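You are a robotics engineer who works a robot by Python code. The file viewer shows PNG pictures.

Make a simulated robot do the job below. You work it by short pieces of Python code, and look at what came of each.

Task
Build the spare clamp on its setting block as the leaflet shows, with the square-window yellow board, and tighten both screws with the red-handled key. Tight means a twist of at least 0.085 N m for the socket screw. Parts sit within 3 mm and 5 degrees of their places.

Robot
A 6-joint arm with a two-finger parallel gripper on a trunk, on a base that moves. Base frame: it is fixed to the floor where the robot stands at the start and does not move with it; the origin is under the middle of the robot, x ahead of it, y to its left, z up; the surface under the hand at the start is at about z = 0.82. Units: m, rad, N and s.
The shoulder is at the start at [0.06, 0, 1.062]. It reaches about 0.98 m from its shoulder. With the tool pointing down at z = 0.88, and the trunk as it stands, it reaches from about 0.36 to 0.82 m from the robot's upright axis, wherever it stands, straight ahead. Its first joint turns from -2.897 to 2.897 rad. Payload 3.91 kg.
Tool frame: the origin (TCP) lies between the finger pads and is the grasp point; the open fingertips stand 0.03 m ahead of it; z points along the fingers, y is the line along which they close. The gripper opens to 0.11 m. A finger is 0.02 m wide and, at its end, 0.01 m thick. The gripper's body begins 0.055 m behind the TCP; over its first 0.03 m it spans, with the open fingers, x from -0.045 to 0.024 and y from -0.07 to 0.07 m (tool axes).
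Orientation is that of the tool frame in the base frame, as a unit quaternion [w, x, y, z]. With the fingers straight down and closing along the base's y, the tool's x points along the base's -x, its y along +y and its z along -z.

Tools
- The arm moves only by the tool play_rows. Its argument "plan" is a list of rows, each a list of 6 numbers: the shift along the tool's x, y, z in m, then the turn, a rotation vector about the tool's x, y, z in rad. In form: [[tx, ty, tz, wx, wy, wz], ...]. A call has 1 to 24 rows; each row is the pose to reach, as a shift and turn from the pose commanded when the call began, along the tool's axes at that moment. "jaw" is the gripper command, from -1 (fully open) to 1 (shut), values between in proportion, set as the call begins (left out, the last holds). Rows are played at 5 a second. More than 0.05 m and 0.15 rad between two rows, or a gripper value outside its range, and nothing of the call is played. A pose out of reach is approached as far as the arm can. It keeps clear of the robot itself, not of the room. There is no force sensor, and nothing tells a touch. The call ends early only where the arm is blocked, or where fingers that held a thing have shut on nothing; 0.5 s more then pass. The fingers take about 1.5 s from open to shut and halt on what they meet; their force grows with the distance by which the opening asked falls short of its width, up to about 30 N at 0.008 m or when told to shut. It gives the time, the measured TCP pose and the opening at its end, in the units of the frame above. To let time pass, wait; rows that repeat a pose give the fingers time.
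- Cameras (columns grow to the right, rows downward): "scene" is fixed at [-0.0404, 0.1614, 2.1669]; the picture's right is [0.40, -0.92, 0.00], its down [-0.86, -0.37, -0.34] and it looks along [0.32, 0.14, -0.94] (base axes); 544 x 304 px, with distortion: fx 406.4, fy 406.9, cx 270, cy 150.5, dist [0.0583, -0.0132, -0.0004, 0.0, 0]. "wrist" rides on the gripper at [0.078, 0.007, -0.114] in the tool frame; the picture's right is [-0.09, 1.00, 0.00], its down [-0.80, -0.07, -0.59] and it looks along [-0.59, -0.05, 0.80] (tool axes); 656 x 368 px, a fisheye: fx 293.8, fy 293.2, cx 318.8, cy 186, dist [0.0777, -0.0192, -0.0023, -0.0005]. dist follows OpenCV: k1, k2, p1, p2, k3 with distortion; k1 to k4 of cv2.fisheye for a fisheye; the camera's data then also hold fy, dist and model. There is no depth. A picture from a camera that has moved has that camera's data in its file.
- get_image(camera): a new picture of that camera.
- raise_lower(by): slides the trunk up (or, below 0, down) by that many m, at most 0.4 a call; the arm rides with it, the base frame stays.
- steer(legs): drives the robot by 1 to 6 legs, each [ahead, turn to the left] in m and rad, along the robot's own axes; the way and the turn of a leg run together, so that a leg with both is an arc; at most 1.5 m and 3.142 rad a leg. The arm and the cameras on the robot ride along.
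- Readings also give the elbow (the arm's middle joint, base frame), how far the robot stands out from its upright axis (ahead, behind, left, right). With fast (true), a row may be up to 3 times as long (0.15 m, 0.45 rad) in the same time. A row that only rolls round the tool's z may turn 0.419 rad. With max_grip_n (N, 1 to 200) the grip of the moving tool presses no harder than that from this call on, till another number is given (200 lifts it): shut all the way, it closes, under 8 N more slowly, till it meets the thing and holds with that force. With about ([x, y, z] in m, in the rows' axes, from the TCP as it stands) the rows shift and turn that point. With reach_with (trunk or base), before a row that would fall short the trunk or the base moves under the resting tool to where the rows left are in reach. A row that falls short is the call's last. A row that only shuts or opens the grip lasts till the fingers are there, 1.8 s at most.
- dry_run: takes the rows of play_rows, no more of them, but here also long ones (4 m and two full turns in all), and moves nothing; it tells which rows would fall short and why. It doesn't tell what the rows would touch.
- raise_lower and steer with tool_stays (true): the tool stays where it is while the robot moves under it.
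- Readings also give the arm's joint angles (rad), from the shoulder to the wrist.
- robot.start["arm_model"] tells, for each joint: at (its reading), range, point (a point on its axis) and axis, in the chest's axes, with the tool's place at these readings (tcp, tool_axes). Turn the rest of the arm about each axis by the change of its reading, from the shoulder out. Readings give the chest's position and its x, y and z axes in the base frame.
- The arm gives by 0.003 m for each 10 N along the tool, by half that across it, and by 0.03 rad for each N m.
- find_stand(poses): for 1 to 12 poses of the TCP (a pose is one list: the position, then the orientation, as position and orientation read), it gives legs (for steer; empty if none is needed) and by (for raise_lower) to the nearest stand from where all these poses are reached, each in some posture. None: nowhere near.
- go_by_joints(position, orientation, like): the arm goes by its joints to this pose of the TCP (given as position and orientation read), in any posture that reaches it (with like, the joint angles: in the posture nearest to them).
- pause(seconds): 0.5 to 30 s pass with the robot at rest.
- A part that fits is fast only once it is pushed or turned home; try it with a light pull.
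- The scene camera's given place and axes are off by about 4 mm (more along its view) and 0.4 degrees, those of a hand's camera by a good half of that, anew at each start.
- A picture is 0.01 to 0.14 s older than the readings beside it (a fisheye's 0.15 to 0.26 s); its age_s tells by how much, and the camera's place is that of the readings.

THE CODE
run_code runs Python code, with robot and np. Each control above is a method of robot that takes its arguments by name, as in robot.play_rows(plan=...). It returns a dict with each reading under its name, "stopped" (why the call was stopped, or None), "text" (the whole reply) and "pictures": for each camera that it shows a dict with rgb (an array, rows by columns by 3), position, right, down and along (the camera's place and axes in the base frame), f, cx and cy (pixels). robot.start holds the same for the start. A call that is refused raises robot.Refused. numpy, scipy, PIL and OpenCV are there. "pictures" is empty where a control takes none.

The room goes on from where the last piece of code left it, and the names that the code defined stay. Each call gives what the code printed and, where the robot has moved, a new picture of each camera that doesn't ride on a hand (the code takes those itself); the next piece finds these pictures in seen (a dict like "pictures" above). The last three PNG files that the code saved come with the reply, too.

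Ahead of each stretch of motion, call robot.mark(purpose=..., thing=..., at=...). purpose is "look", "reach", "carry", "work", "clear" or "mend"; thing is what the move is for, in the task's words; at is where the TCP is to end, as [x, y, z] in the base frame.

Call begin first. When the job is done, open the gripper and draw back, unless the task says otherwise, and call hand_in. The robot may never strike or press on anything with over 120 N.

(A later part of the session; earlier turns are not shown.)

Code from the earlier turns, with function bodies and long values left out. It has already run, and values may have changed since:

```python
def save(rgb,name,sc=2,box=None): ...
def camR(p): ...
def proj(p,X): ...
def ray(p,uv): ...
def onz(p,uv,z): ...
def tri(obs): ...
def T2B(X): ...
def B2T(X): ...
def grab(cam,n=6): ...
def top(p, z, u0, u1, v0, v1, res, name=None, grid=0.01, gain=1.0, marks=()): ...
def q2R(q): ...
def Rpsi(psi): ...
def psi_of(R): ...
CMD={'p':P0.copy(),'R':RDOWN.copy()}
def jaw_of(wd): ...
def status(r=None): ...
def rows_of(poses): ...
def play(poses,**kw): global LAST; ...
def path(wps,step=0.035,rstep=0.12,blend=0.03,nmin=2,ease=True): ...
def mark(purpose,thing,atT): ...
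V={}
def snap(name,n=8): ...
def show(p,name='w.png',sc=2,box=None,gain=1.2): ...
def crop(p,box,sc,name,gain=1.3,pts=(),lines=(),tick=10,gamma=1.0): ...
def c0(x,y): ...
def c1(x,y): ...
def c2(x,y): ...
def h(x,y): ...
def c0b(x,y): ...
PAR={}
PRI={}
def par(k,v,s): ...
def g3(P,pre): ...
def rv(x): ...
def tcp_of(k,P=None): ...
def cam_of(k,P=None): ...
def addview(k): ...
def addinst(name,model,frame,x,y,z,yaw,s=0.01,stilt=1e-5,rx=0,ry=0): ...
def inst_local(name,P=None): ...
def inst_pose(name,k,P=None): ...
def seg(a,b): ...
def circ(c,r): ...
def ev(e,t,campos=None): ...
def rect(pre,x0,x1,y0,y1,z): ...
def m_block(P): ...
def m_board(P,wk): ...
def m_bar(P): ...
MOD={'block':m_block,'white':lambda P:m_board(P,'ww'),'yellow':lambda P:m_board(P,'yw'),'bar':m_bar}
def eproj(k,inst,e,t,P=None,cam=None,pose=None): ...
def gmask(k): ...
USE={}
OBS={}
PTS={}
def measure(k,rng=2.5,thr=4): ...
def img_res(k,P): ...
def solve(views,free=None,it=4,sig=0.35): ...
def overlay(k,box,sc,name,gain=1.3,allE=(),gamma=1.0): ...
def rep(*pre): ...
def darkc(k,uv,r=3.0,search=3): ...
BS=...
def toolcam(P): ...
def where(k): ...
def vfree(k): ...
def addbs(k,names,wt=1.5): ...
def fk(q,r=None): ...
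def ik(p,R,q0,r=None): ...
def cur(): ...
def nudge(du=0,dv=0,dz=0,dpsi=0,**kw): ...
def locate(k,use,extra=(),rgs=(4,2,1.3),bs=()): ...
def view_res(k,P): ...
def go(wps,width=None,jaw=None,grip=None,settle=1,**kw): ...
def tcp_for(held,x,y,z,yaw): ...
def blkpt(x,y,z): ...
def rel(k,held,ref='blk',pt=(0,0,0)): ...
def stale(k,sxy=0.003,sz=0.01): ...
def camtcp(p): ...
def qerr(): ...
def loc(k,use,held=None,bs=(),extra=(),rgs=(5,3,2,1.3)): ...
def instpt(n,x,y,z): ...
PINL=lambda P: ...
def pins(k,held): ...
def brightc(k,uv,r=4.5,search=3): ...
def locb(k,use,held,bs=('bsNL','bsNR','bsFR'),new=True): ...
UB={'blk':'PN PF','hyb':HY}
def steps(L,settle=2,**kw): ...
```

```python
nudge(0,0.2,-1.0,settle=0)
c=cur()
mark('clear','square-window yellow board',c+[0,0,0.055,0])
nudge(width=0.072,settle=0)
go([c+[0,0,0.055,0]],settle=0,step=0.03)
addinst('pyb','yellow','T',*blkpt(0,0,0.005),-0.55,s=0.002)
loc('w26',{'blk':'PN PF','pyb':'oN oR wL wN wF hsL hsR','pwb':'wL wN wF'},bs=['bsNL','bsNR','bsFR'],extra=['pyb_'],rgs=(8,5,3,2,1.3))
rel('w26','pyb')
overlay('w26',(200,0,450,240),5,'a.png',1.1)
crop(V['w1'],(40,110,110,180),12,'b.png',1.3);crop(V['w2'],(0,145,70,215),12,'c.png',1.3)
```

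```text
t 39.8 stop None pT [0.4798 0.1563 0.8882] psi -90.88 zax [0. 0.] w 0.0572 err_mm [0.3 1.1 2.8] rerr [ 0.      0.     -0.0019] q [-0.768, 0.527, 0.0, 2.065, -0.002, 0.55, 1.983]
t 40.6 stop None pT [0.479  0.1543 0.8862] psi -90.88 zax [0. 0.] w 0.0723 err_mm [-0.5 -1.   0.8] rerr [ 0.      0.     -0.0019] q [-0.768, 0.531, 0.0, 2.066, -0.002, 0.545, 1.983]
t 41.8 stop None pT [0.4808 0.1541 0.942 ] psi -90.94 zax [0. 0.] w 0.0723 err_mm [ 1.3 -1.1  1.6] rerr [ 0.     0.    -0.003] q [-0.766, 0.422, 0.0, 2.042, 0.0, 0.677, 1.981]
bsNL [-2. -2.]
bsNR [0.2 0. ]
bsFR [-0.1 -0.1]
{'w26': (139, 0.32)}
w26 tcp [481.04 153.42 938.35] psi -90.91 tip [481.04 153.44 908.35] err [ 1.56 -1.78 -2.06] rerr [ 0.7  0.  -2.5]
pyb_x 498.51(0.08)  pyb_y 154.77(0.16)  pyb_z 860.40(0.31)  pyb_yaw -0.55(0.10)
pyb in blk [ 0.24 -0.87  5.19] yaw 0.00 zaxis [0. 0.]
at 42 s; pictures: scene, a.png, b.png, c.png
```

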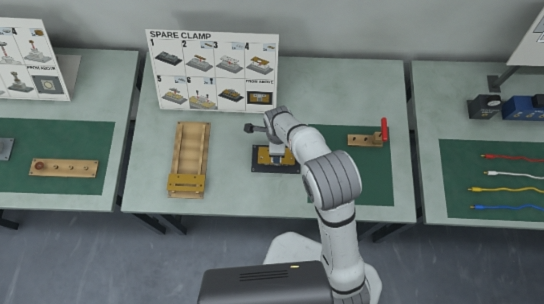

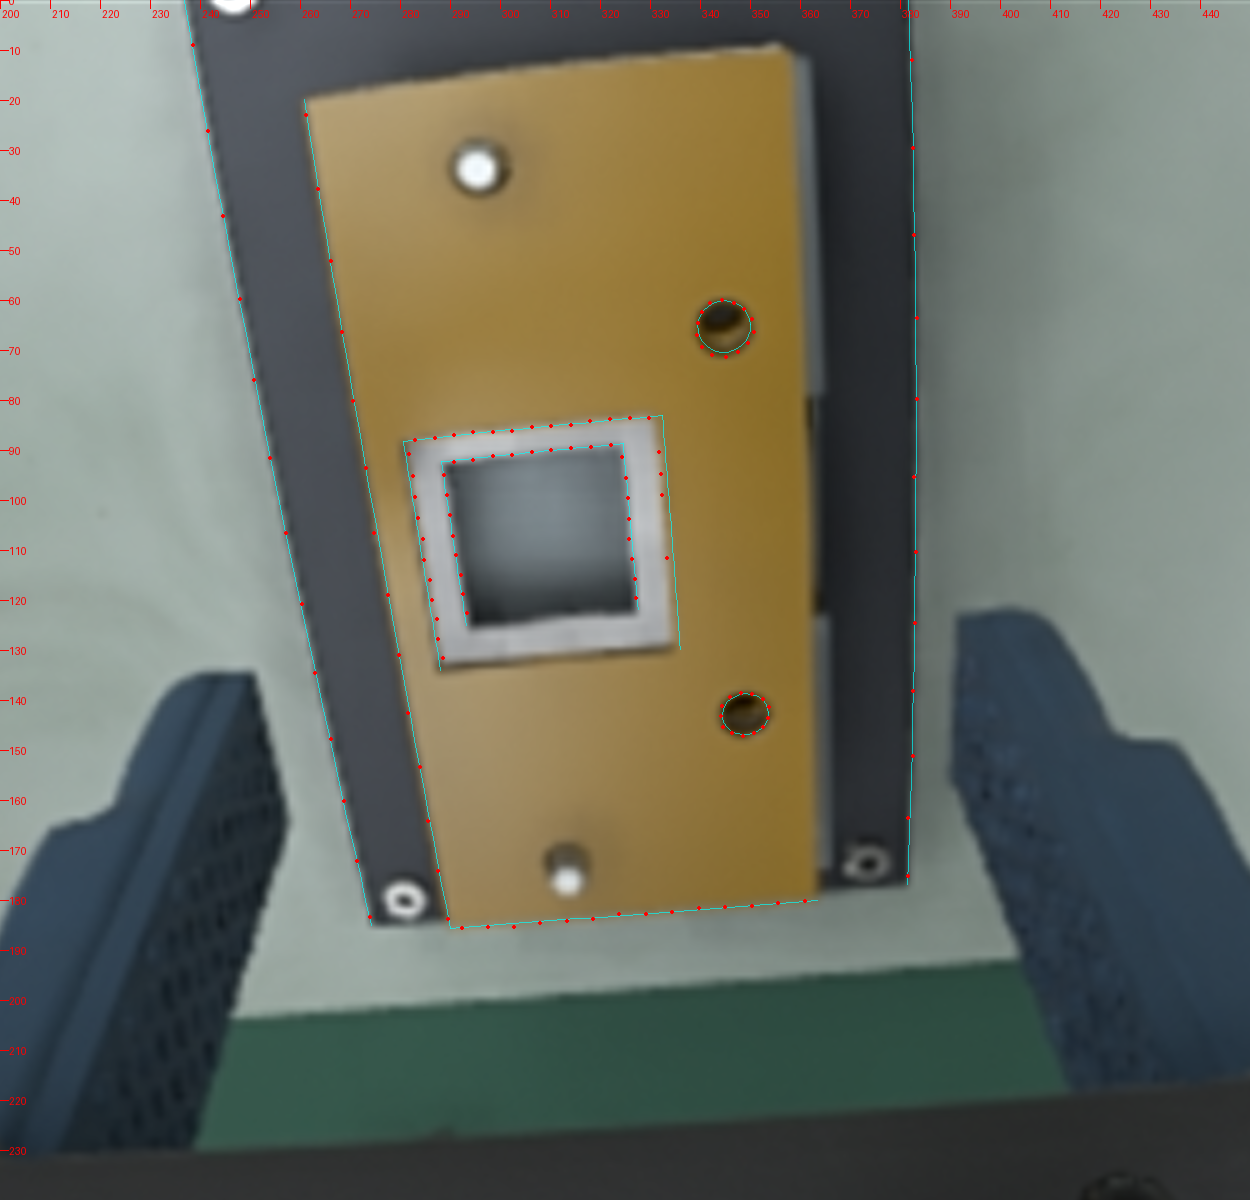

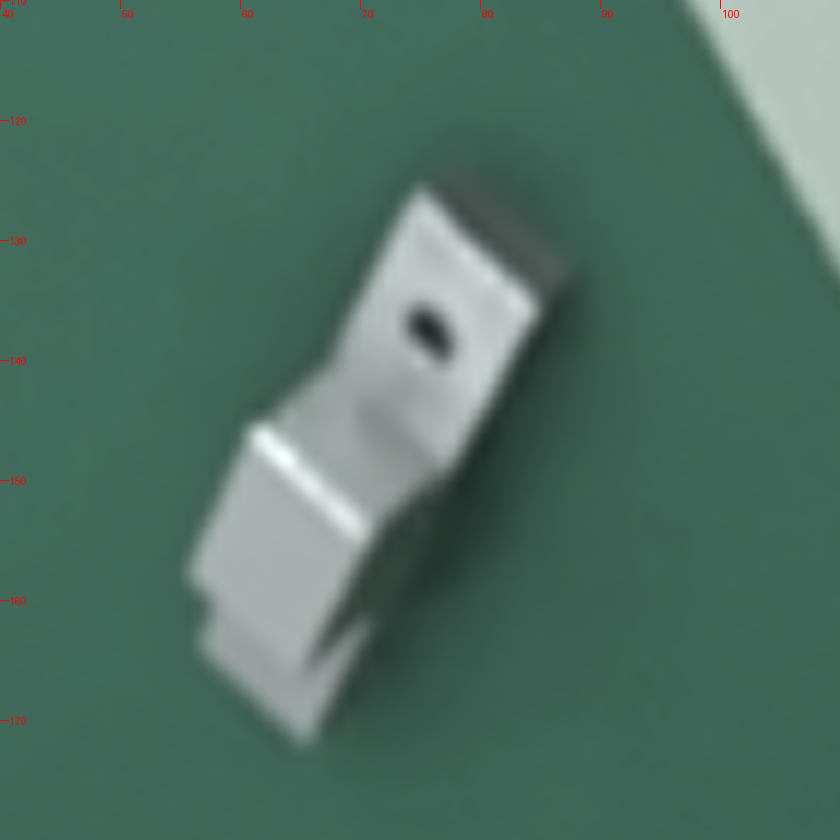

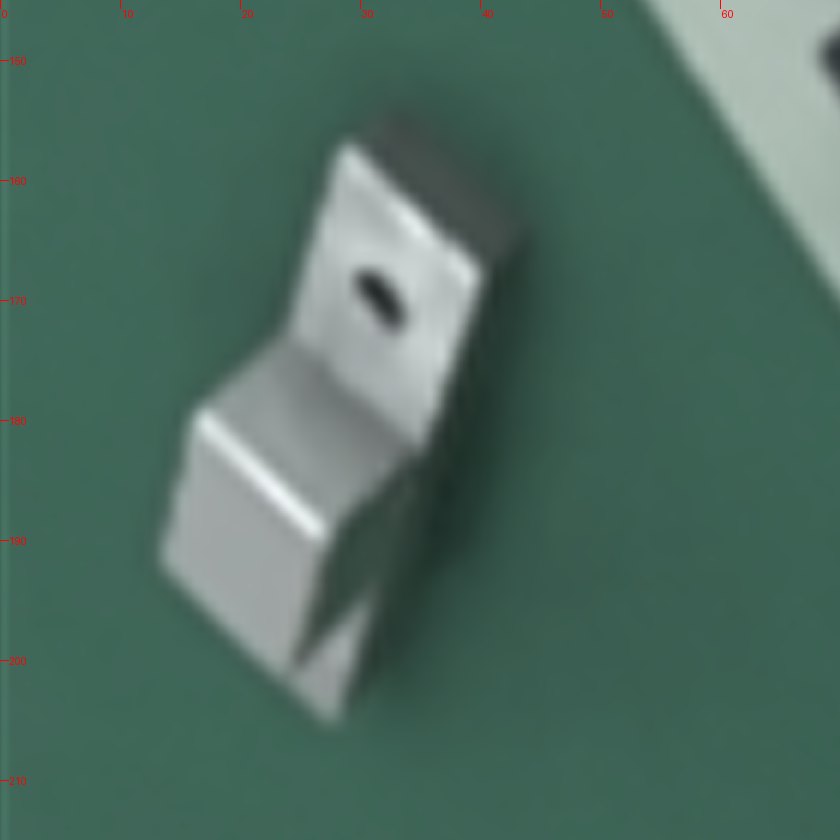

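```python
PTS['w26']=[a for a in PTS['w26'] if a[1] is not BS['bsNL']]+[('blk',PINL,np.array([200+477/5,168/5]),1.5)]
def d1(x,y): return (40+x/12,110+y/12)
def d2(x,y): return (x/12,145+y/12)
SP={'hole':(d1(429,332),d2(380,299)),'cNL':(d1(420,184),d2(345,140)),'cFL':(d1(544,305),d2(487,270)),'rootF':(d1(450,472),d2(424,446)),'topNL':(d1(252,428),d2(197,410)),'topFL':(d1(368,535),d2(328,535)),'topNR':(d1(186,572),d2(158,560)),'topFR':(d1(303,672),d2(292,675)),'cFR':(d1(306,750),d2(335,726))}
for k,o in SP.items():
    X,e=tri([(cam_of('w1'),o[0]),(cam_of('w2'),o[1])]);print(k,B2T(X),*e)
```

```text
hole [ 0.4292 -0.0051  0.8276] [0.02 0.03] [-0.03 -0.04]
cNL [0.415  0.0076 0.8288] [0.06 0.11] [-0.08 -0.13]
cFL [0.432  0.0121 0.8268] [-0.1  -0.16] [0.12 0.19]
rootF [ 0.4437 -0.0162  0.8265] [-0.07 -0.11] [0.09 0.13]
topNL [ 0.4272 -0.0236  0.8402] [-0.02 -0.03] [0.02 0.04]
topFL [ 0.4431 -0.0164  0.8404] [0.01 0.01] [-0.01 -0.01]
topNR [ 0.4373 -0.0465  0.8418] [-0.01 -0.02] [0.01 0.02]
topFR [ 0.4537 -0.0403  0.8405] [0.05 0.07] [-0.06 -0.08]
cFR [ 0.4661 -0.0701  0.8255] [-0.05 -0.07] [0.06 0.08]
at 42 s; pictures: none, as the robot has not moved
```

```python
for k,v in dict(S_w=0.0088,S_l=0.043,S_h=0.0135,S_hl=0.013,S_r=0.003).items():par(k,v,0.002)
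def m_sad(P):
    w_,l,h_,hl=P['S_w'],P['S_l'],P['S_h'],P['S_hl'];E=rect('t',-w_,w_,-hl,hl,h_)
    for s,t in((1,'L'),(-1,'R')):
        E['e'+t]=seg([-w_,s*l,0],[w_,s*l,0]);E['n'+t]=seg([-w_,s*hl,0],[-w_,s*l,0]);E['f'+t]=seg([w_,s*hl,0],[w_,s*l,0]);E['r'+t]=seg([-w_,s*hl,0],[w_,s*hl,0])
        E['h'+t]=circ([0,s*P['scr_y'],0],P['S_r'])
    return E
MOD['sad']=m_sad
addinst('sad','sad','T',0.4405,-0.0312,0.8275,22.5)
g=np.array([0.4405,-0.0312,0.857,-67.5])
mark('reach','metal clamp piece of the spare clamp',g)
go([g+[0,0.015,0.08,0],g+[0,0,0.03,0]],width=0.04,settle=2,step=0.035,blend=0.04);qerr()
snap('w27');addview('w27');USE['w27']={}
overlay('w27',(230,30,410,230),6,'a.png',1.1,allE=['sad']);show(V['w27'])
```

```text
t 44.1 stop None pT [ 0.4398 -0.0314  0.8879] psi -67.56 zax [0.0014 0.0043] w 0.0401 err_mm [-0.7 -0.2  0.9] rerr [ 0.0043 -0.0014 -0.001 ] q [-0.349, 0.415, 0.0, 2.297, 0.005, 0.428, 1.148]
fk [-0.5 -0.3  0.5] q-qc [ 1.9 -2.4  0.   2.1  4.8 -1.2 -7.4]
at 44 s; pictures: scene, a.png, w.png
```

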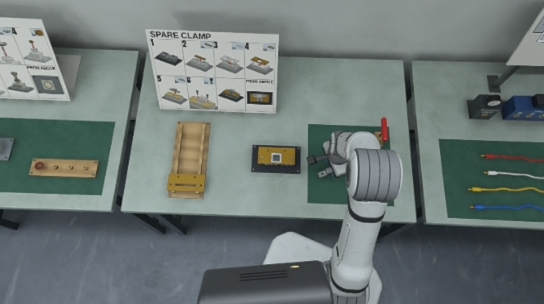

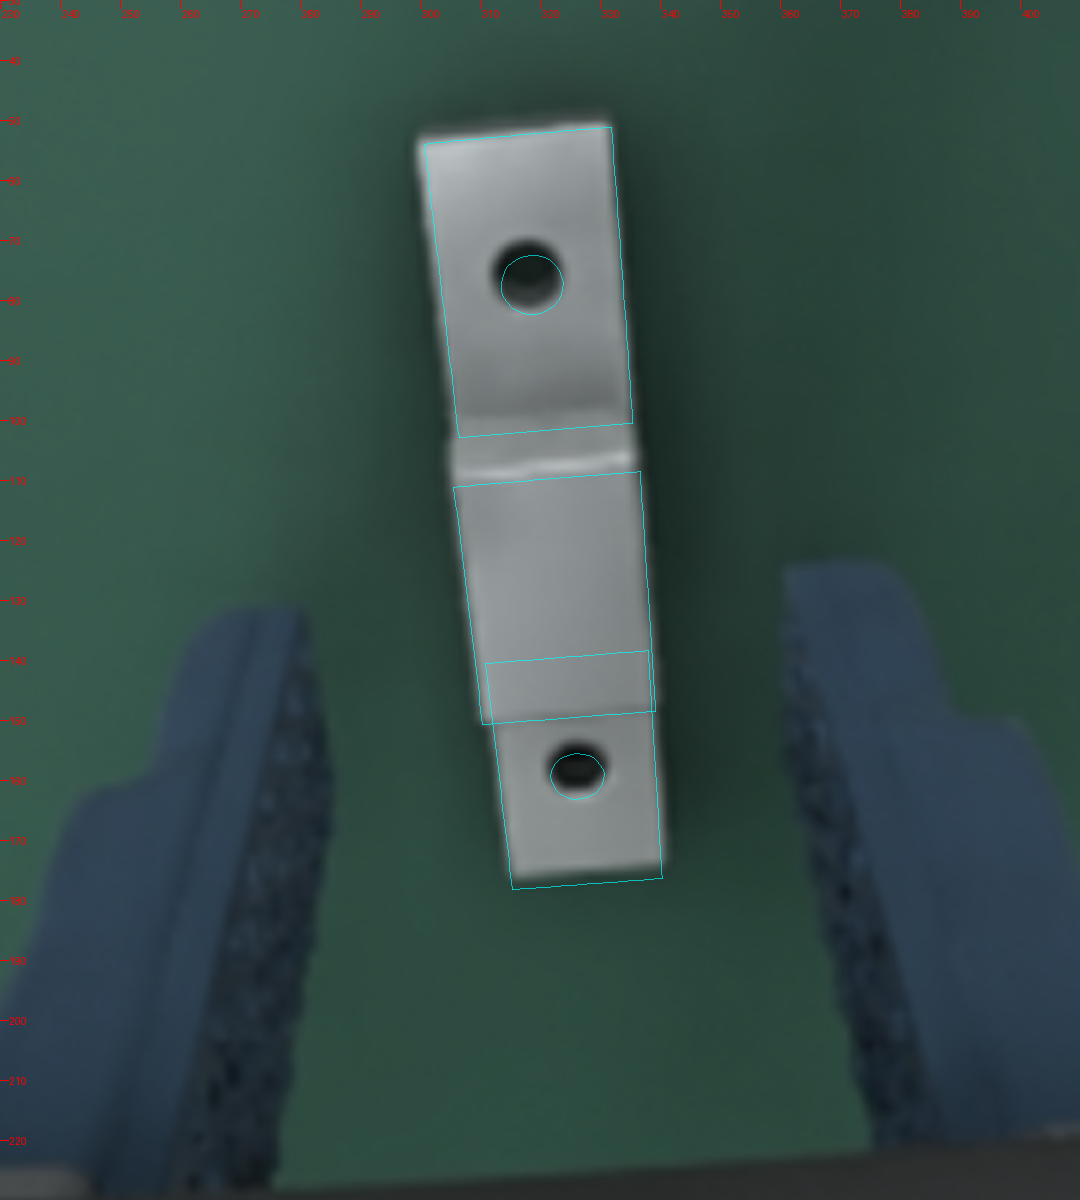

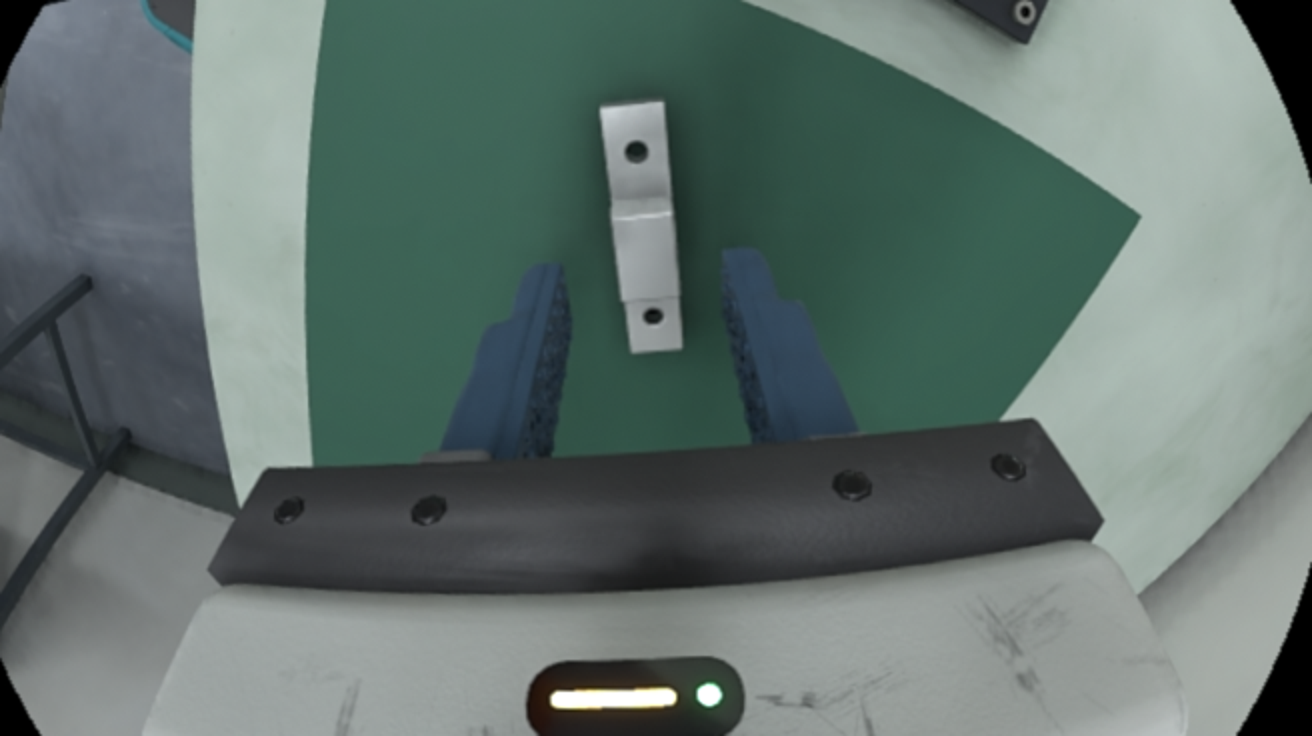

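```python
SE='eL eR nL fL nR:0.4:1 fR:0.4:1 tN tF tR hL hR'
PAR['S_l']=0.042;PAR['S_r']=0.0034;PAR['sad_y']+=0.001;PAR['sad_x']-=0.0004
locate('w27',{'sad':SE},extra=['sad_','S_'],rgs=(3,2,1.3))
for k in('w1','w2'):
    USE[k]['sad']='eL nL fL tN tF hL';measure(k,2)
print(solve(['w1','w2','w27'],vfree('w27')+[n for n in PAR if n.startswith(('sad_','S_')) and PRI[n][1]>2e-5]));rep('sad_','S_')
g=np.r_[PAR['sad_x'],PAR['sad_y'],0.8565,np.degrees(PAR['sad_yaw'])-90];print(g)
go([g],settle=0,step=0.02)
nudge(jaw=1,grip=20,settle=0)
addinst('hsad','sad','H',0,0,-0.0295,90,s=0.003,stilt=0.004)
snap('w28');addview('w28')
SE2='eL eR nL fL nR:0.4:1 fR:0.4:1 tR hL hR'
locate('w28',{'hsad':SE2},extra=['hsad_'],rgs=(6,4,3,2,1.3))
overlay('w28',(230,40,410,240),6,'a.png',1.1)
```

```text
{'w27': (103, 0.19)}
w27 tcp [439.99 -30.69 886.86] psi -67.54 tip [440.02 -30.61 856.86] err [-0.51  0.51 -0.14] rerr [ 2.6 -1.1 -0.8]
S_w 9.06(0.04)  S_l 42.36(0.12)  S_h 10.57(0.84)  S_hl 14.96(0.48)  S_r 3.32(0.05)  sad_x 440.18(0.52)  sad_y -29.66(0.54)  sad_z 826.06(0.67)  sad_yaw 23.02(0.10)
{'w1': (282, 0.21), 'w2': (300, 0.21), 'w27': (103, 0.17)}
S_w 9.01(0.04)  S_l 42.21(0.11)  S_h 11.30(0.56)  S_hl 14.43(0.34)  S_r 3.31(0.05)  sad_x 439.98(0.15)  sad_y -30.03(0.47)  sad_z 827.43(0.33)  sad_yaw 23.01(0.10)
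[  0.44    -0.03     0.8565 -66.9898]
t 45.3 stop None pT [ 0.4401 -0.0292  0.8539] psi -67.05 zax [0.0028 0.    ] w 0.0401 err_mm [ 0.1  0.8 -2.6] rerr [ 0.     -0.0028 -0.001 ] q [-0.353, 0.496, 0.0, 2.304, 0.007, 0.34, 1.143]
t 46.8 stop None pT [ 0.4404 -0.0304  0.8552] psi -67.05 zax [0.0028 0.    ] w 0.0175 err_mm [ 0.4 -0.4 -1.3] rerr [ 0.     -0.0028 -0.001 ] q [-0.353, 0.496, 0.0, 2.302, 0.003, 0.342, 1.145]
{'w28': (75, 0.19)}
w28 tcp [440.66 -30.16 855.03] psi -67.06 tip [440.72 -30.17 825.03] err [ 0.67 -0.13 -1.47] rerr [-0.3 -2.3 -1.2]
hsad_x 0.18(0.11)  hsad_y -0.14(0.04)  hsad_z -27.78(0.25)  hsad_yaw 89.88(0.07)  hsad_rx -0.02(3.94)  hsad_ry 2.25(3.09)
at 47 s; pictures: scene, a.png
```

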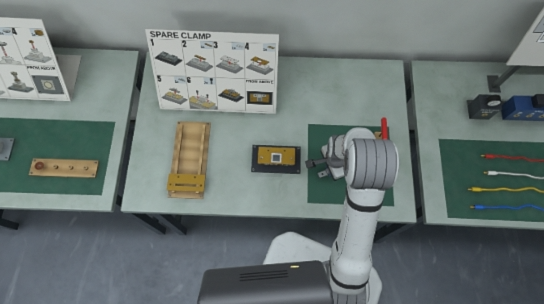

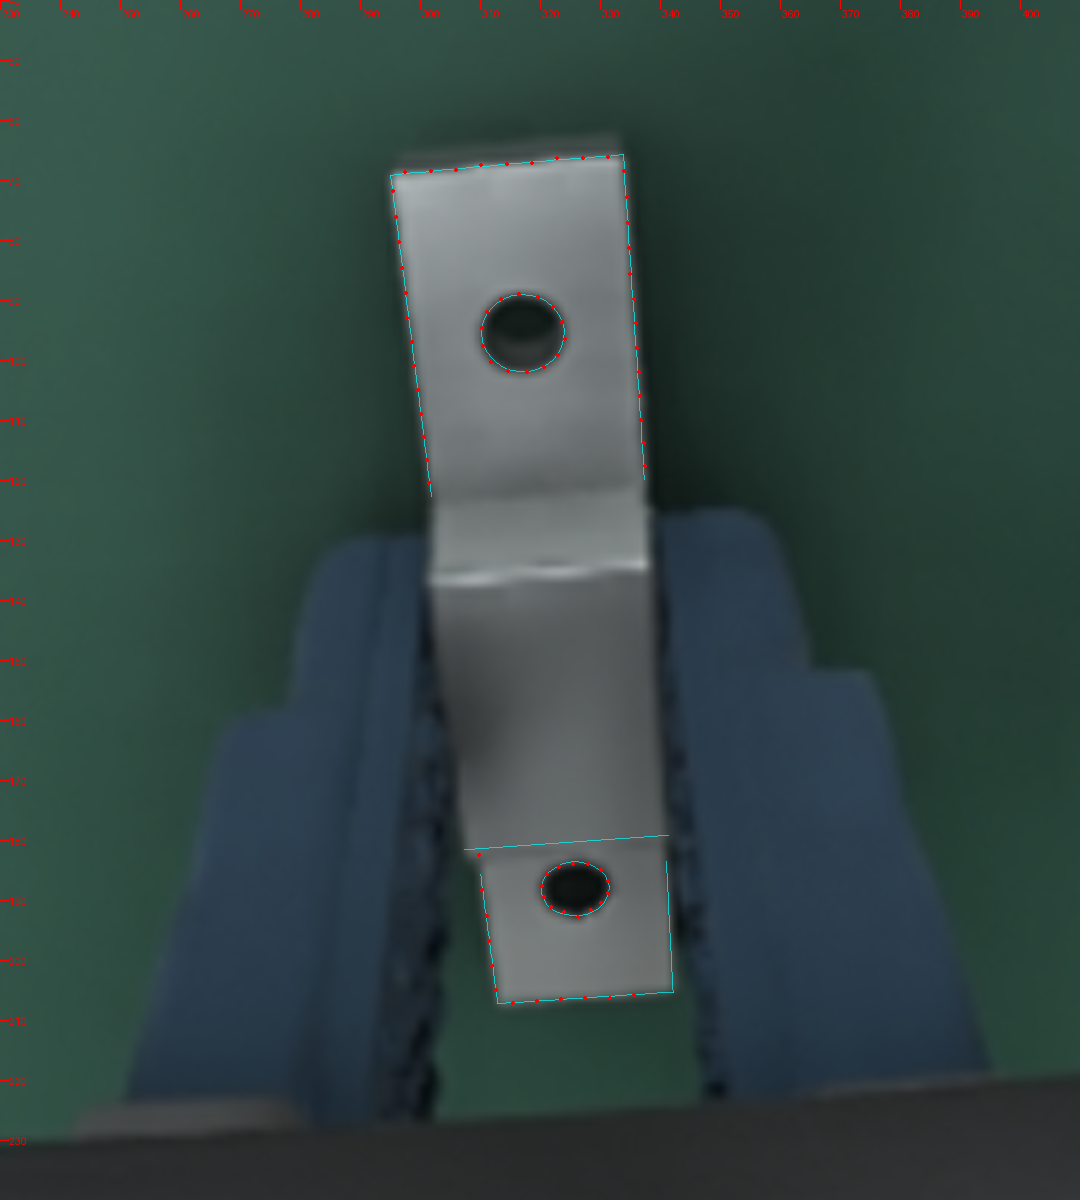

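```python
tg=tcp_for('hsad',*blkpt(0,-0.0001,0.0115),PAR['blk_yaw']);print(tg)
mark('carry','metal clamp piece of the spare clamp',tg)
c=cur()
go([c+[0,0,0.075,0],tg+[0,0,0.04,0],tg+[0,0,0.006,0]],step=0.033,settle=2,blend=0.04);qerr()
US={'blk':'PN PF','pyb':'oN:0.45:1 wL:0:0.8 wN:0.6:1','pwb':'wL wN:0.5:1','hsad':'eL eR nL fL nR:0.4:1 fR:0.4:1 hL hR'}
def locs(k,use,held,bs=('bsNL',),new=True,box=(180,0,480,250)):
    if new: snap(k)
    addview(k);stale(k,0.002,0.003);PTS[k]=[];OBS[k]={};USE[k]={}
    o,R=inst_pose('blk',k);X=o+R@np.array(PINL(PAR));uv=proj(cam_of(k),X);m=brightc(k,uv,0.0022*300/np.linalg.norm(X-cam_of(k)['position']),6);print('pin',m-uv);PTS[k].append(('blk',PINL,m,1.5))
    locate(k,use,rgs=(5,3,2))
    addbs(k,bs)
    locate(k,use,extra=[held+'_'] if held else [],rgs=(2,1.3))
    if held: rel(k,held)
    overlay(k,box,5,'a.png',1.1)
locs('w29',US,'hsad')
```

```text
[  0.4984   0.1557   0.8945 -90.4347]
t 49.8 stop None pT [0.4985 0.1549 0.8992] psi -90.46 zax [-0.0005 -0.0028] w 0.0175 err_mm [ 0.1 -0.8 -1.3] rerr [-0.0028  0.0005 -0.0005] q [-0.754, 0.529, 0.0, 2.007, -0.007, 0.607, 1.965]
fk [-0.6 -2.2  0.3] q-qc [ 2.1 -2.3  0.   3.2 -6.9  0.8  3.7]
pin [ 3.  -2.8]
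{'w29': (139, 0.23)}
w29 tcp [497.79 153.71 901.19] psi -90.48 tip [497.69 153.6  871.19] err [-0.63 -2.01  0.7 ] rerr [-3.8  3.4 -0.8]
bsNL [0.6 0.6]
{'w29': (141, 0.23)}
w29 tcp [497.84 153.67 901.23] psi -90.50 tip [497.72 153.6  871.23] err [-0.58 -2.05  0.73] rerr [-2.2  3.9 -1.1]
hsad_x 0.35(0.11)  hsad_y -0.11(0.04)  hsad_z -28.06(0.25)  hsad_yaw 89.89(0.07)  hsad_rx 0.00(3.95)  hsad_ry 1.92(3.12)
hsad in blk [-0.64 -2.38 17.96] yaw -0.05 zaxis [3.9 0.3]
at 50 s; pictures: scene, a.png
```

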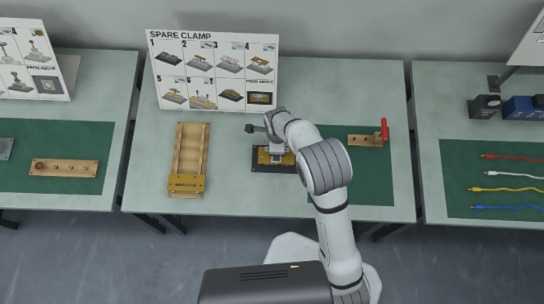

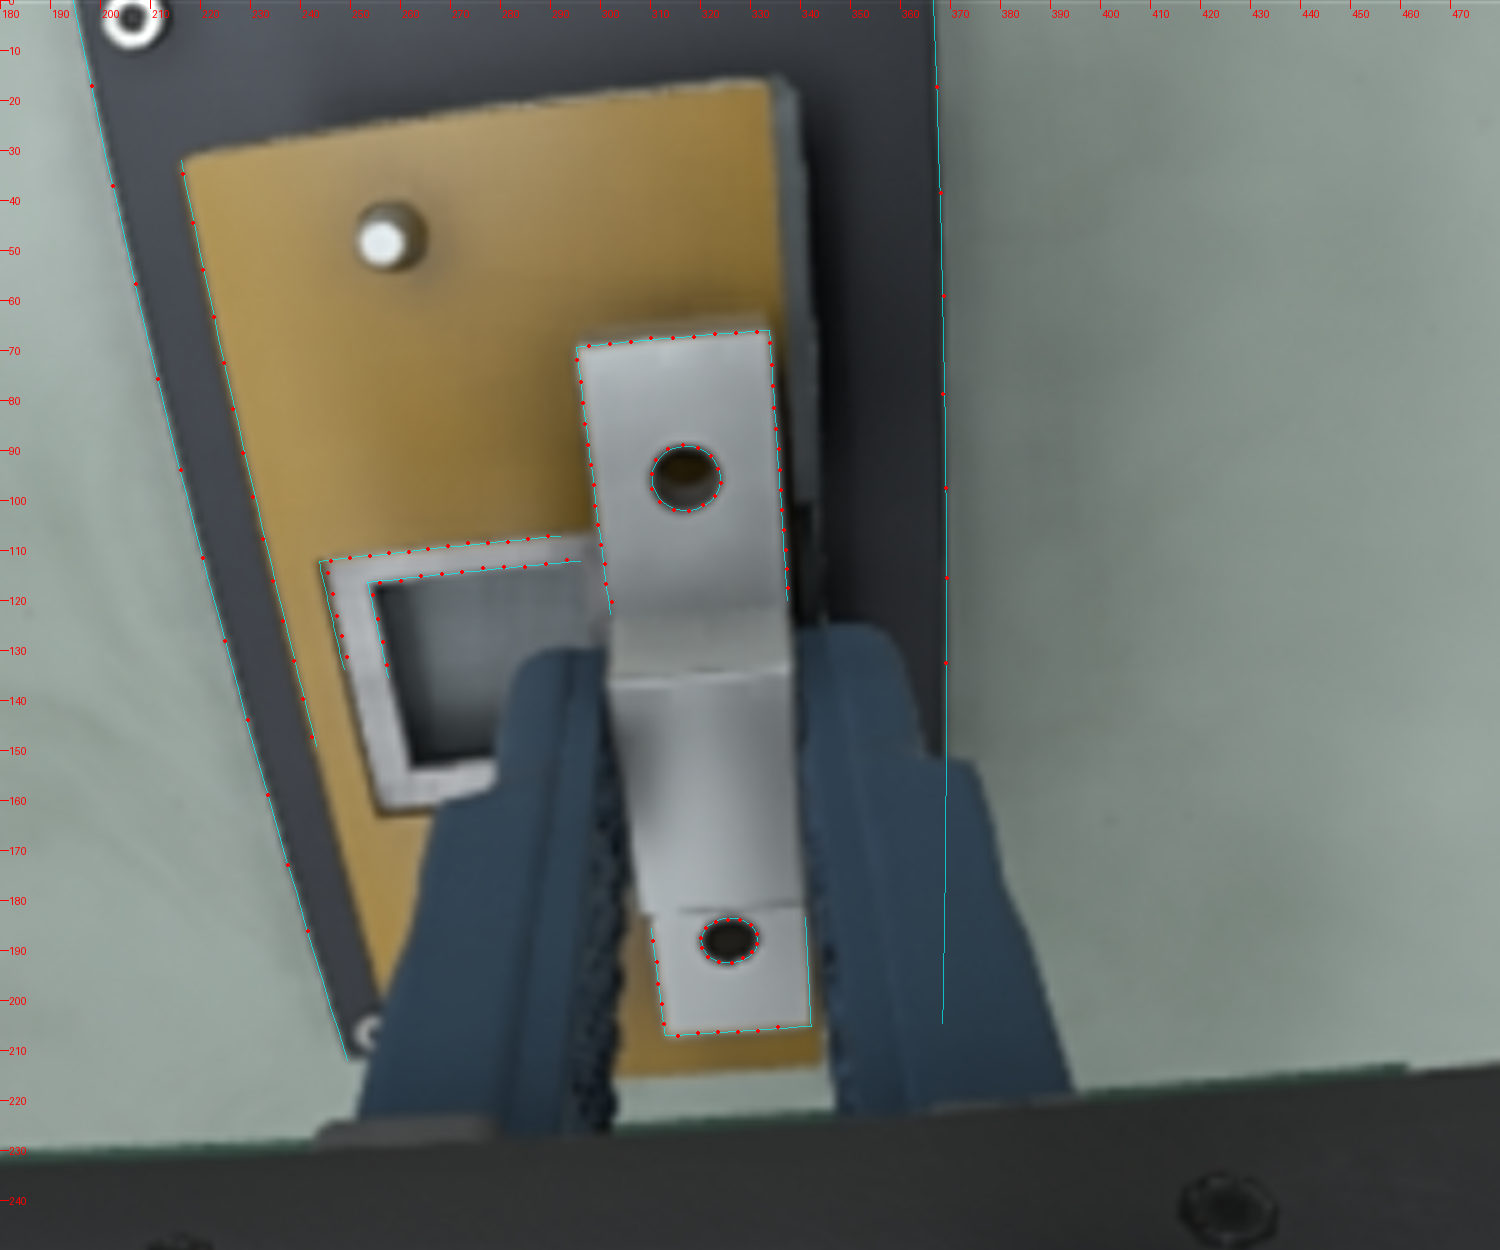

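```python
nudge(0.0,1.2,-4.3,0.0,settle=3);qerr()
locs('w30',US,'hsad')
```

```text
t 50.6 stop None pT [0.4984 0.1554 0.8958] psi -90.46 zax [-0.0005 -0.0028] w 0.0175 err_mm [-0.1 -1.5 -0.4] rerr [-0.0028  0.0005 -0.0005] q [-0.757, 0.538, 0.0, 2.007, -0.007, 0.599, 1.967]
fk [-1.  -2.1  0.3] q-qc [ 1.6 -2.6  0.   3.7 -6.9  1.6  3.3]
pin [ 2.1 -0.2]
{'w30': (139, 0.24)}
w30 tcp [498.05 155.23 896.63] psi -90.44 tip [497.96 155.11 866.63] err [-0.37 -1.69  0.44] rerr [-4.   3.  -0.1]
bsNL [0.5 0.6]
{'w30': (141, 0.25)}
w30 tcp [498.08 155.23 896.74] psi -90.48 tip [497.98 155.16 866.74] err [-0.34 -1.69  0.55] rerr [-2.3  3.3 -0.8]
hsad_x 0.32(0.11)  hsad_y -0.11(0.04)  hsad_z -28.05(0.25)  hsad_yaw 89.87(0.07)  hsad_rx 0.08(3.95)  hsad_ry 1.70(3.11)
hsad in blk [-0.4  -0.79 13.48] yaw -0.06 zaxis [3.2 0.6]
at 51 s; pictures: scene, a.png
```

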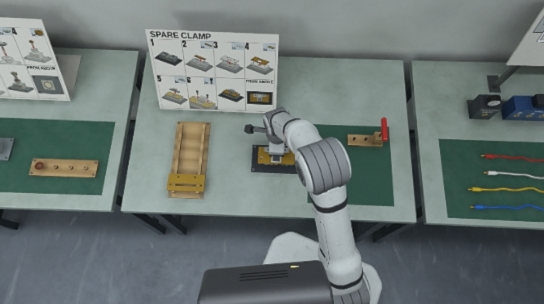

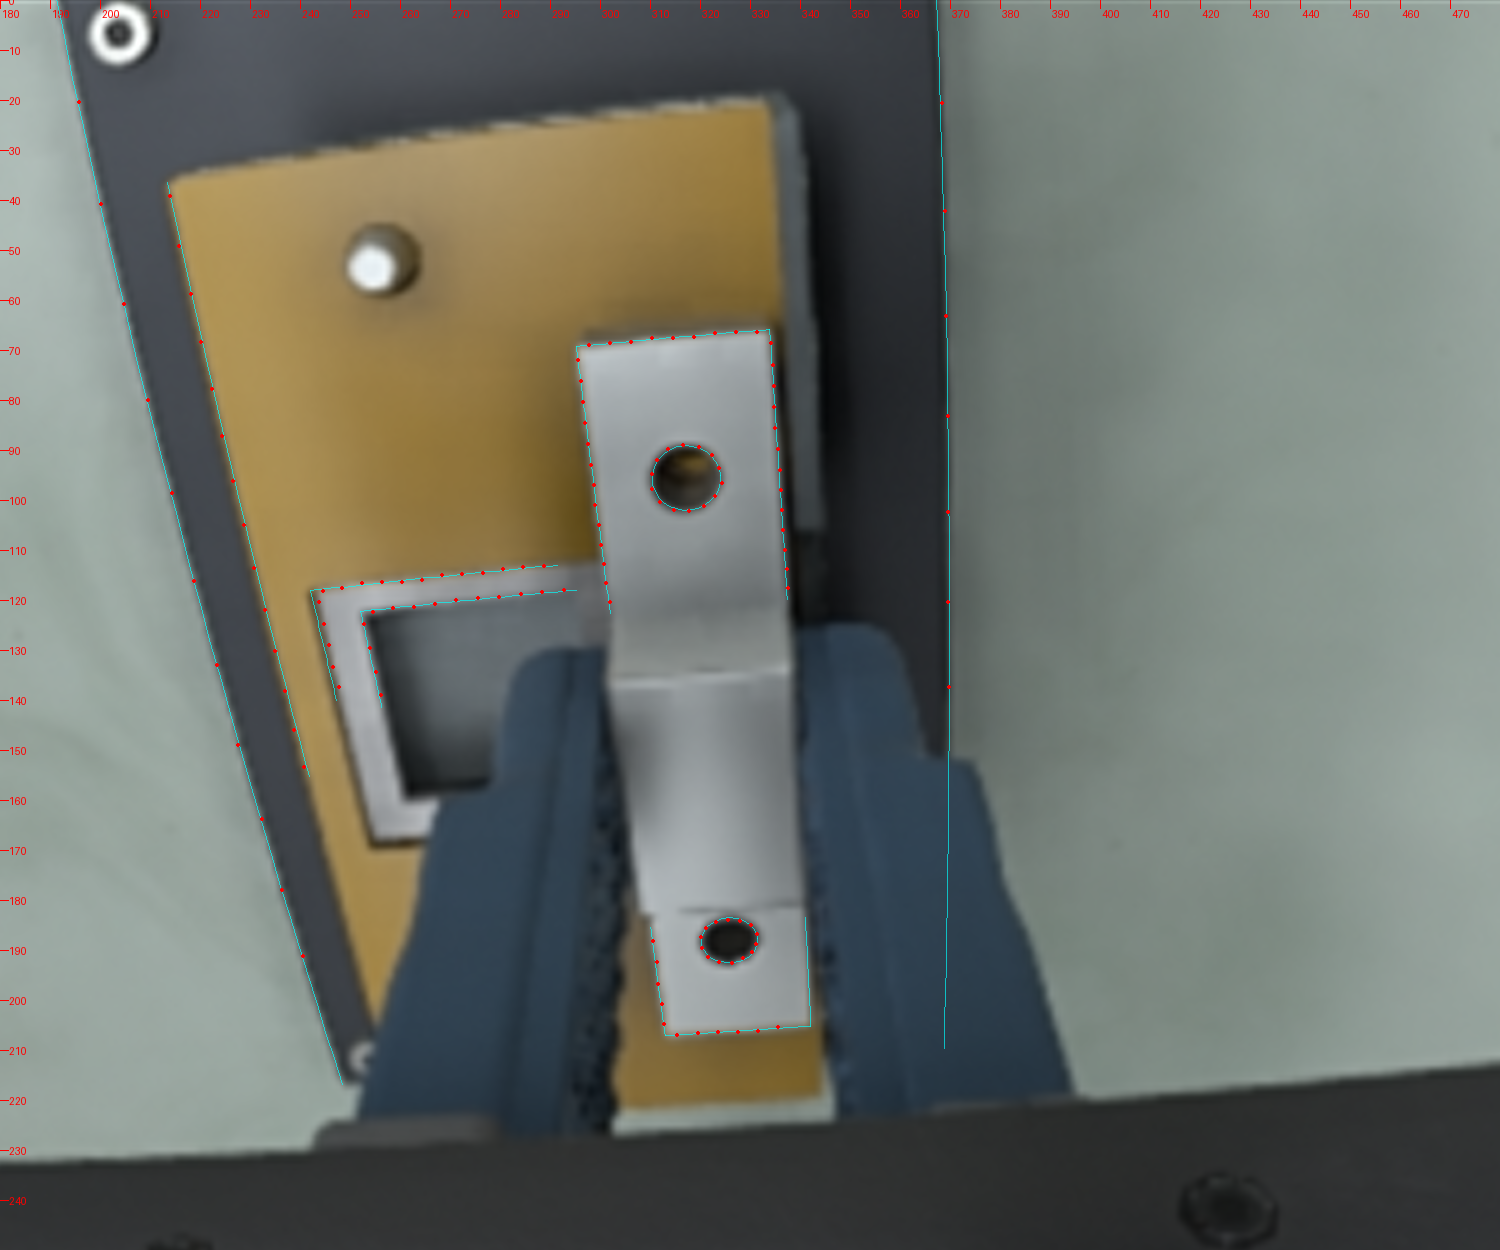

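```python
steps([(0.2,0.6,-1.0),(0.2,0.6,-2.8)],settle=3);qerr()
locs('w31',US,'hsad')
```

```text
t 51.7 stop None pT [0.4982 0.1565 0.896 ] psi -90.46 zax [ 0.0011 -0.0017] w 0.0175 err_mm [-0.5 -1.   2.6] rerr [-0.0017 -0.0011 -0.0005] q [-0.757, 0.539, 0.0, 2.005, -0.002, 0.595, 1.963]
fk [-0.3 -1.7  3.4] q-qc [ 2.5 -9.1  0.   3.9 -2.   2.3 -1.5]
pin [ 0.9 -0.2]
{'w31': (138, 0.21)}
w31 tcp [497.99 155.27 896.1 ] psi -90.41 tip [498.   155.22 866.1 ] err [-0.62 -2.25  2.7 ] rerr [-1.7 -0.5  0.5]
bsNL [0.8 2. ]
{'w31': (136, 0.21)}
w31 tcp [498.06 155.26 896.07] psi -90.38 tip [498.05 155.23 866.07] err [-0.56 -2.26  2.67] rerr [-0.8  0.3  0.9]
hsad_x 0.36(0.11)  hsad_y -0.12(0.04)  hsad_z -28.13(0.25)  hsad_yaw 89.89(0.07)  hsad_rx 0.46(3.95)  hsad_ry 1.27(3.12)
hsad in blk [-0.34 -0.77 12.73] yaw 0.05 zaxis [-0.1 -0.4]
at 52 s; pictures: scene, a.png
```

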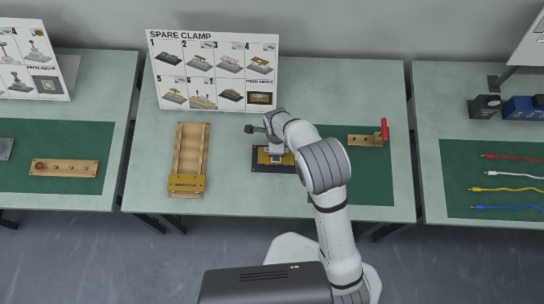

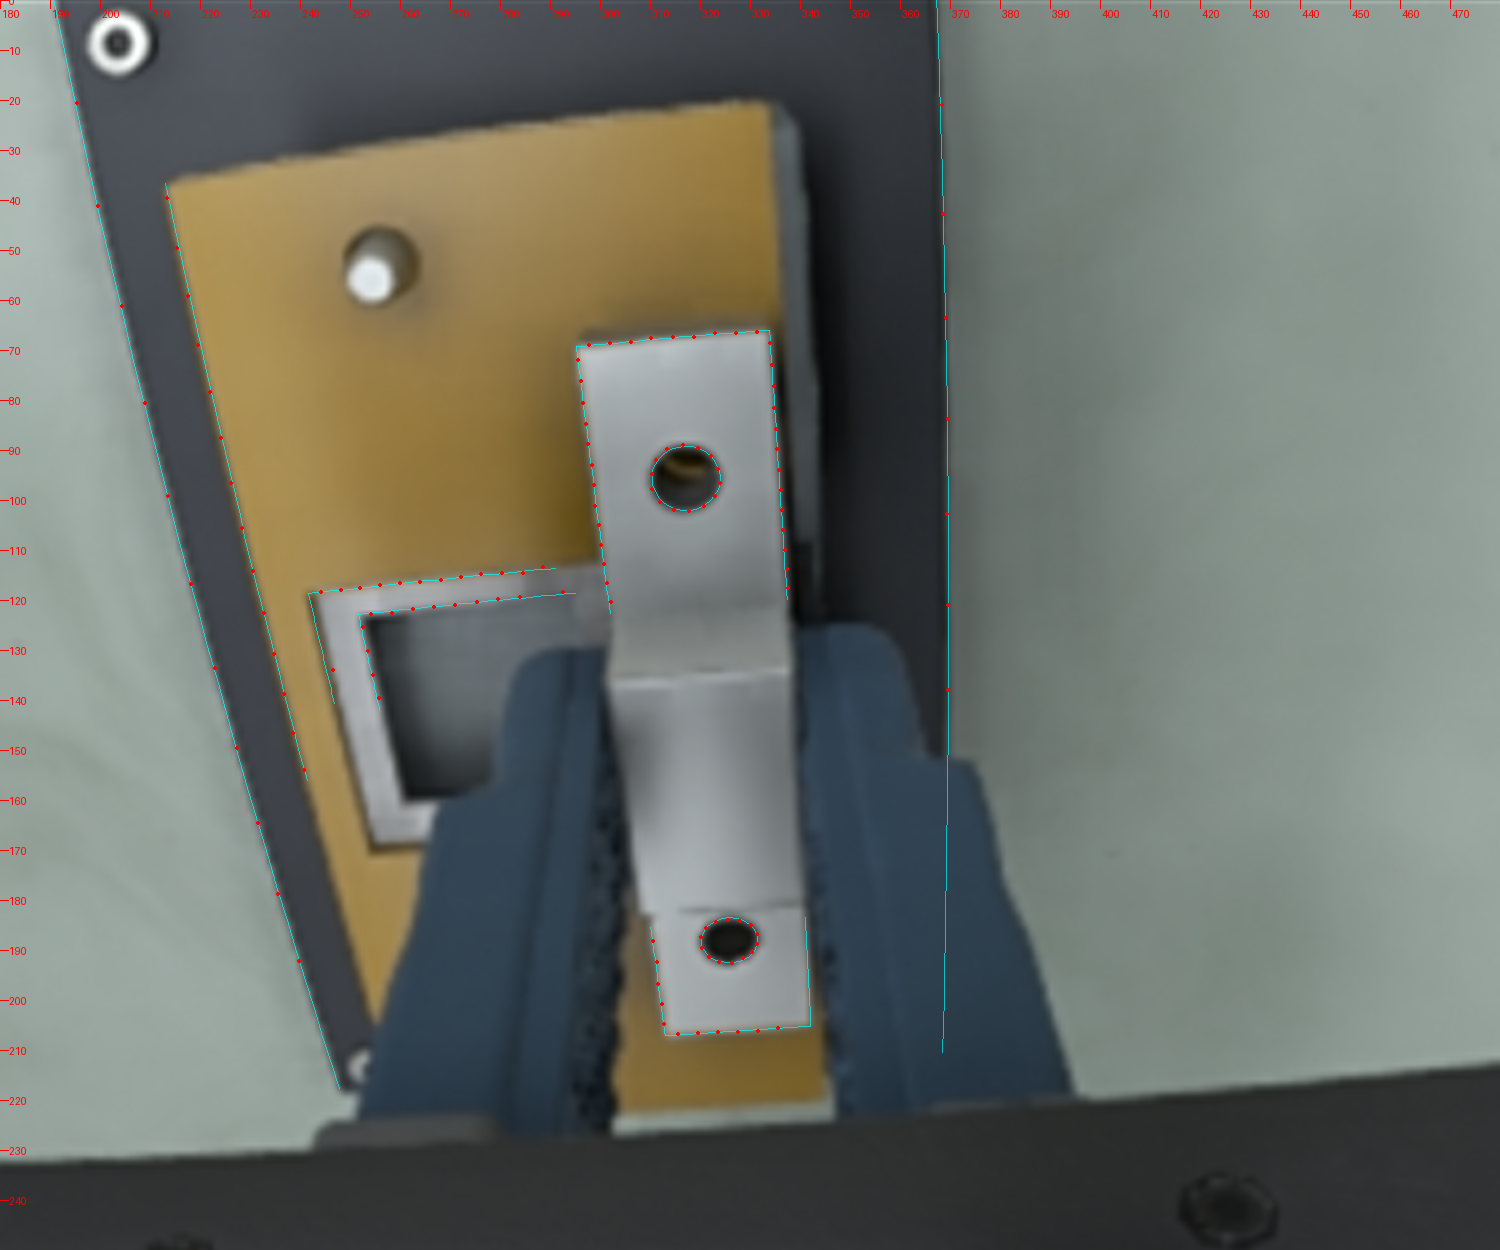

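```python
addinst('qyb','yellow','T',*blkpt(0,0,0.005),-0.55,s=0.002);addinst('qwb','white','T',*blkpt(0,0,0.002),-0.55,s=0.002)
PRI['qyb_z']=(PAR['pyb_z'],0.0001);PRI['qwb_z']=(PAR['pwb_z'],0.0001)
U2={'blk':'PN PF fL:0.3:1','qyb':'oN:0.45:1 wL:0:0.8 oL oR:0.6:1','qwb':'wL wN:0.5:1','hsad':US['hsad']}
for i in range(2):
    PTS['w31']=PTS['w31'][:1];addbs('w31',['bsNL'],wt=2.5)
    locate('w31',U2,extra=['hsad_','qyb_','qwb_'],rgs=(2.5,1.3))
for n in('hsad','qyb','qwb','pbar'):rel('w31',n)
print([np.round(proj(cam_of('w31'),inst_pose('blk','w31')[0]+inst_pose('blk','w31')[1]@np.array(a[1](PAR)))-a[2],2) for a in PTS['w31']])
overlay('w31',(180,0,480,250),5,'a.png',1.1)
```

```text
bsNL [0.7 2. ]
{'w31': (163, 0.22)}
w31 tcp [497.94 156.48 895.95] psi -90.32 tip [497.97 156.49 865.95] err [-0.68 -1.04  2.56] rerr [ 0.5 -1.1  2. ]
hsad_x 0.36(0.11)  hsad_y -0.12(0.04)  hsad_z -28.13(0.25)  hsad_yaw 89.89(0.07)  hsad_rx 0.45(3.95)  hsad_ry 1.28(3.12)  qyb_x 498.63(0.12)  qyb_y 156.45(0.12)  qyb_z 860.47(0.10)  qyb_yaw -0.16(0.13)  qwb_x 498.52(0.15)  qwb_y 157.13(0.31)  qwb_z 857.55(0.10)  qwb_yaw 0.51(0.59)
bsNL [0.2 0.1]
{'w31': (163, 0.21)}
w31 tcp [497.9  156.48 895.97] psi -90.35 tip [497.94 156.51 865.97] err [-0.72 -1.04  2.57] rerr [ 1.  -1.4  1.5]
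hsad_x 0.36(0.11)  hsad_y -0.12(0.04)  hsad_z -28.12(0.25)  hsad_yaw 89.89(0.07)  hsad_rx 0.46(3.95)  hsad_ry 1.15(3.12)  qyb_x 498.60(0.12)  qyb_y 156.47(0.12)  qyb_z 860.47(0.10)  qyb_yaw -0.18(0.14)  qwb_x 498.52(0.15)  qwb_y 157.19(0.31)  qwb_z 857.55(0.10)  qwb_yaw 0.59(0.58)
hsad in blk [-0.47  0.51 12.63] yaw 0.09 zaxis [-1.9 -2.1]
qyb in blk [0.32 0.83 5.26] yaw 0.37 zaxis [0. 0.]
qwb in blk [0.23 1.55 2.34] yaw 1.14 zaxis [0. 0.]
pbar in blk [-0.04  0.3  -0.29] yaw 0.11 zaxis [0. 0.]
[array([-0.14,  0.  ]), array([-0.19,  0.02])]
at 52 s; pictures: a.png
```

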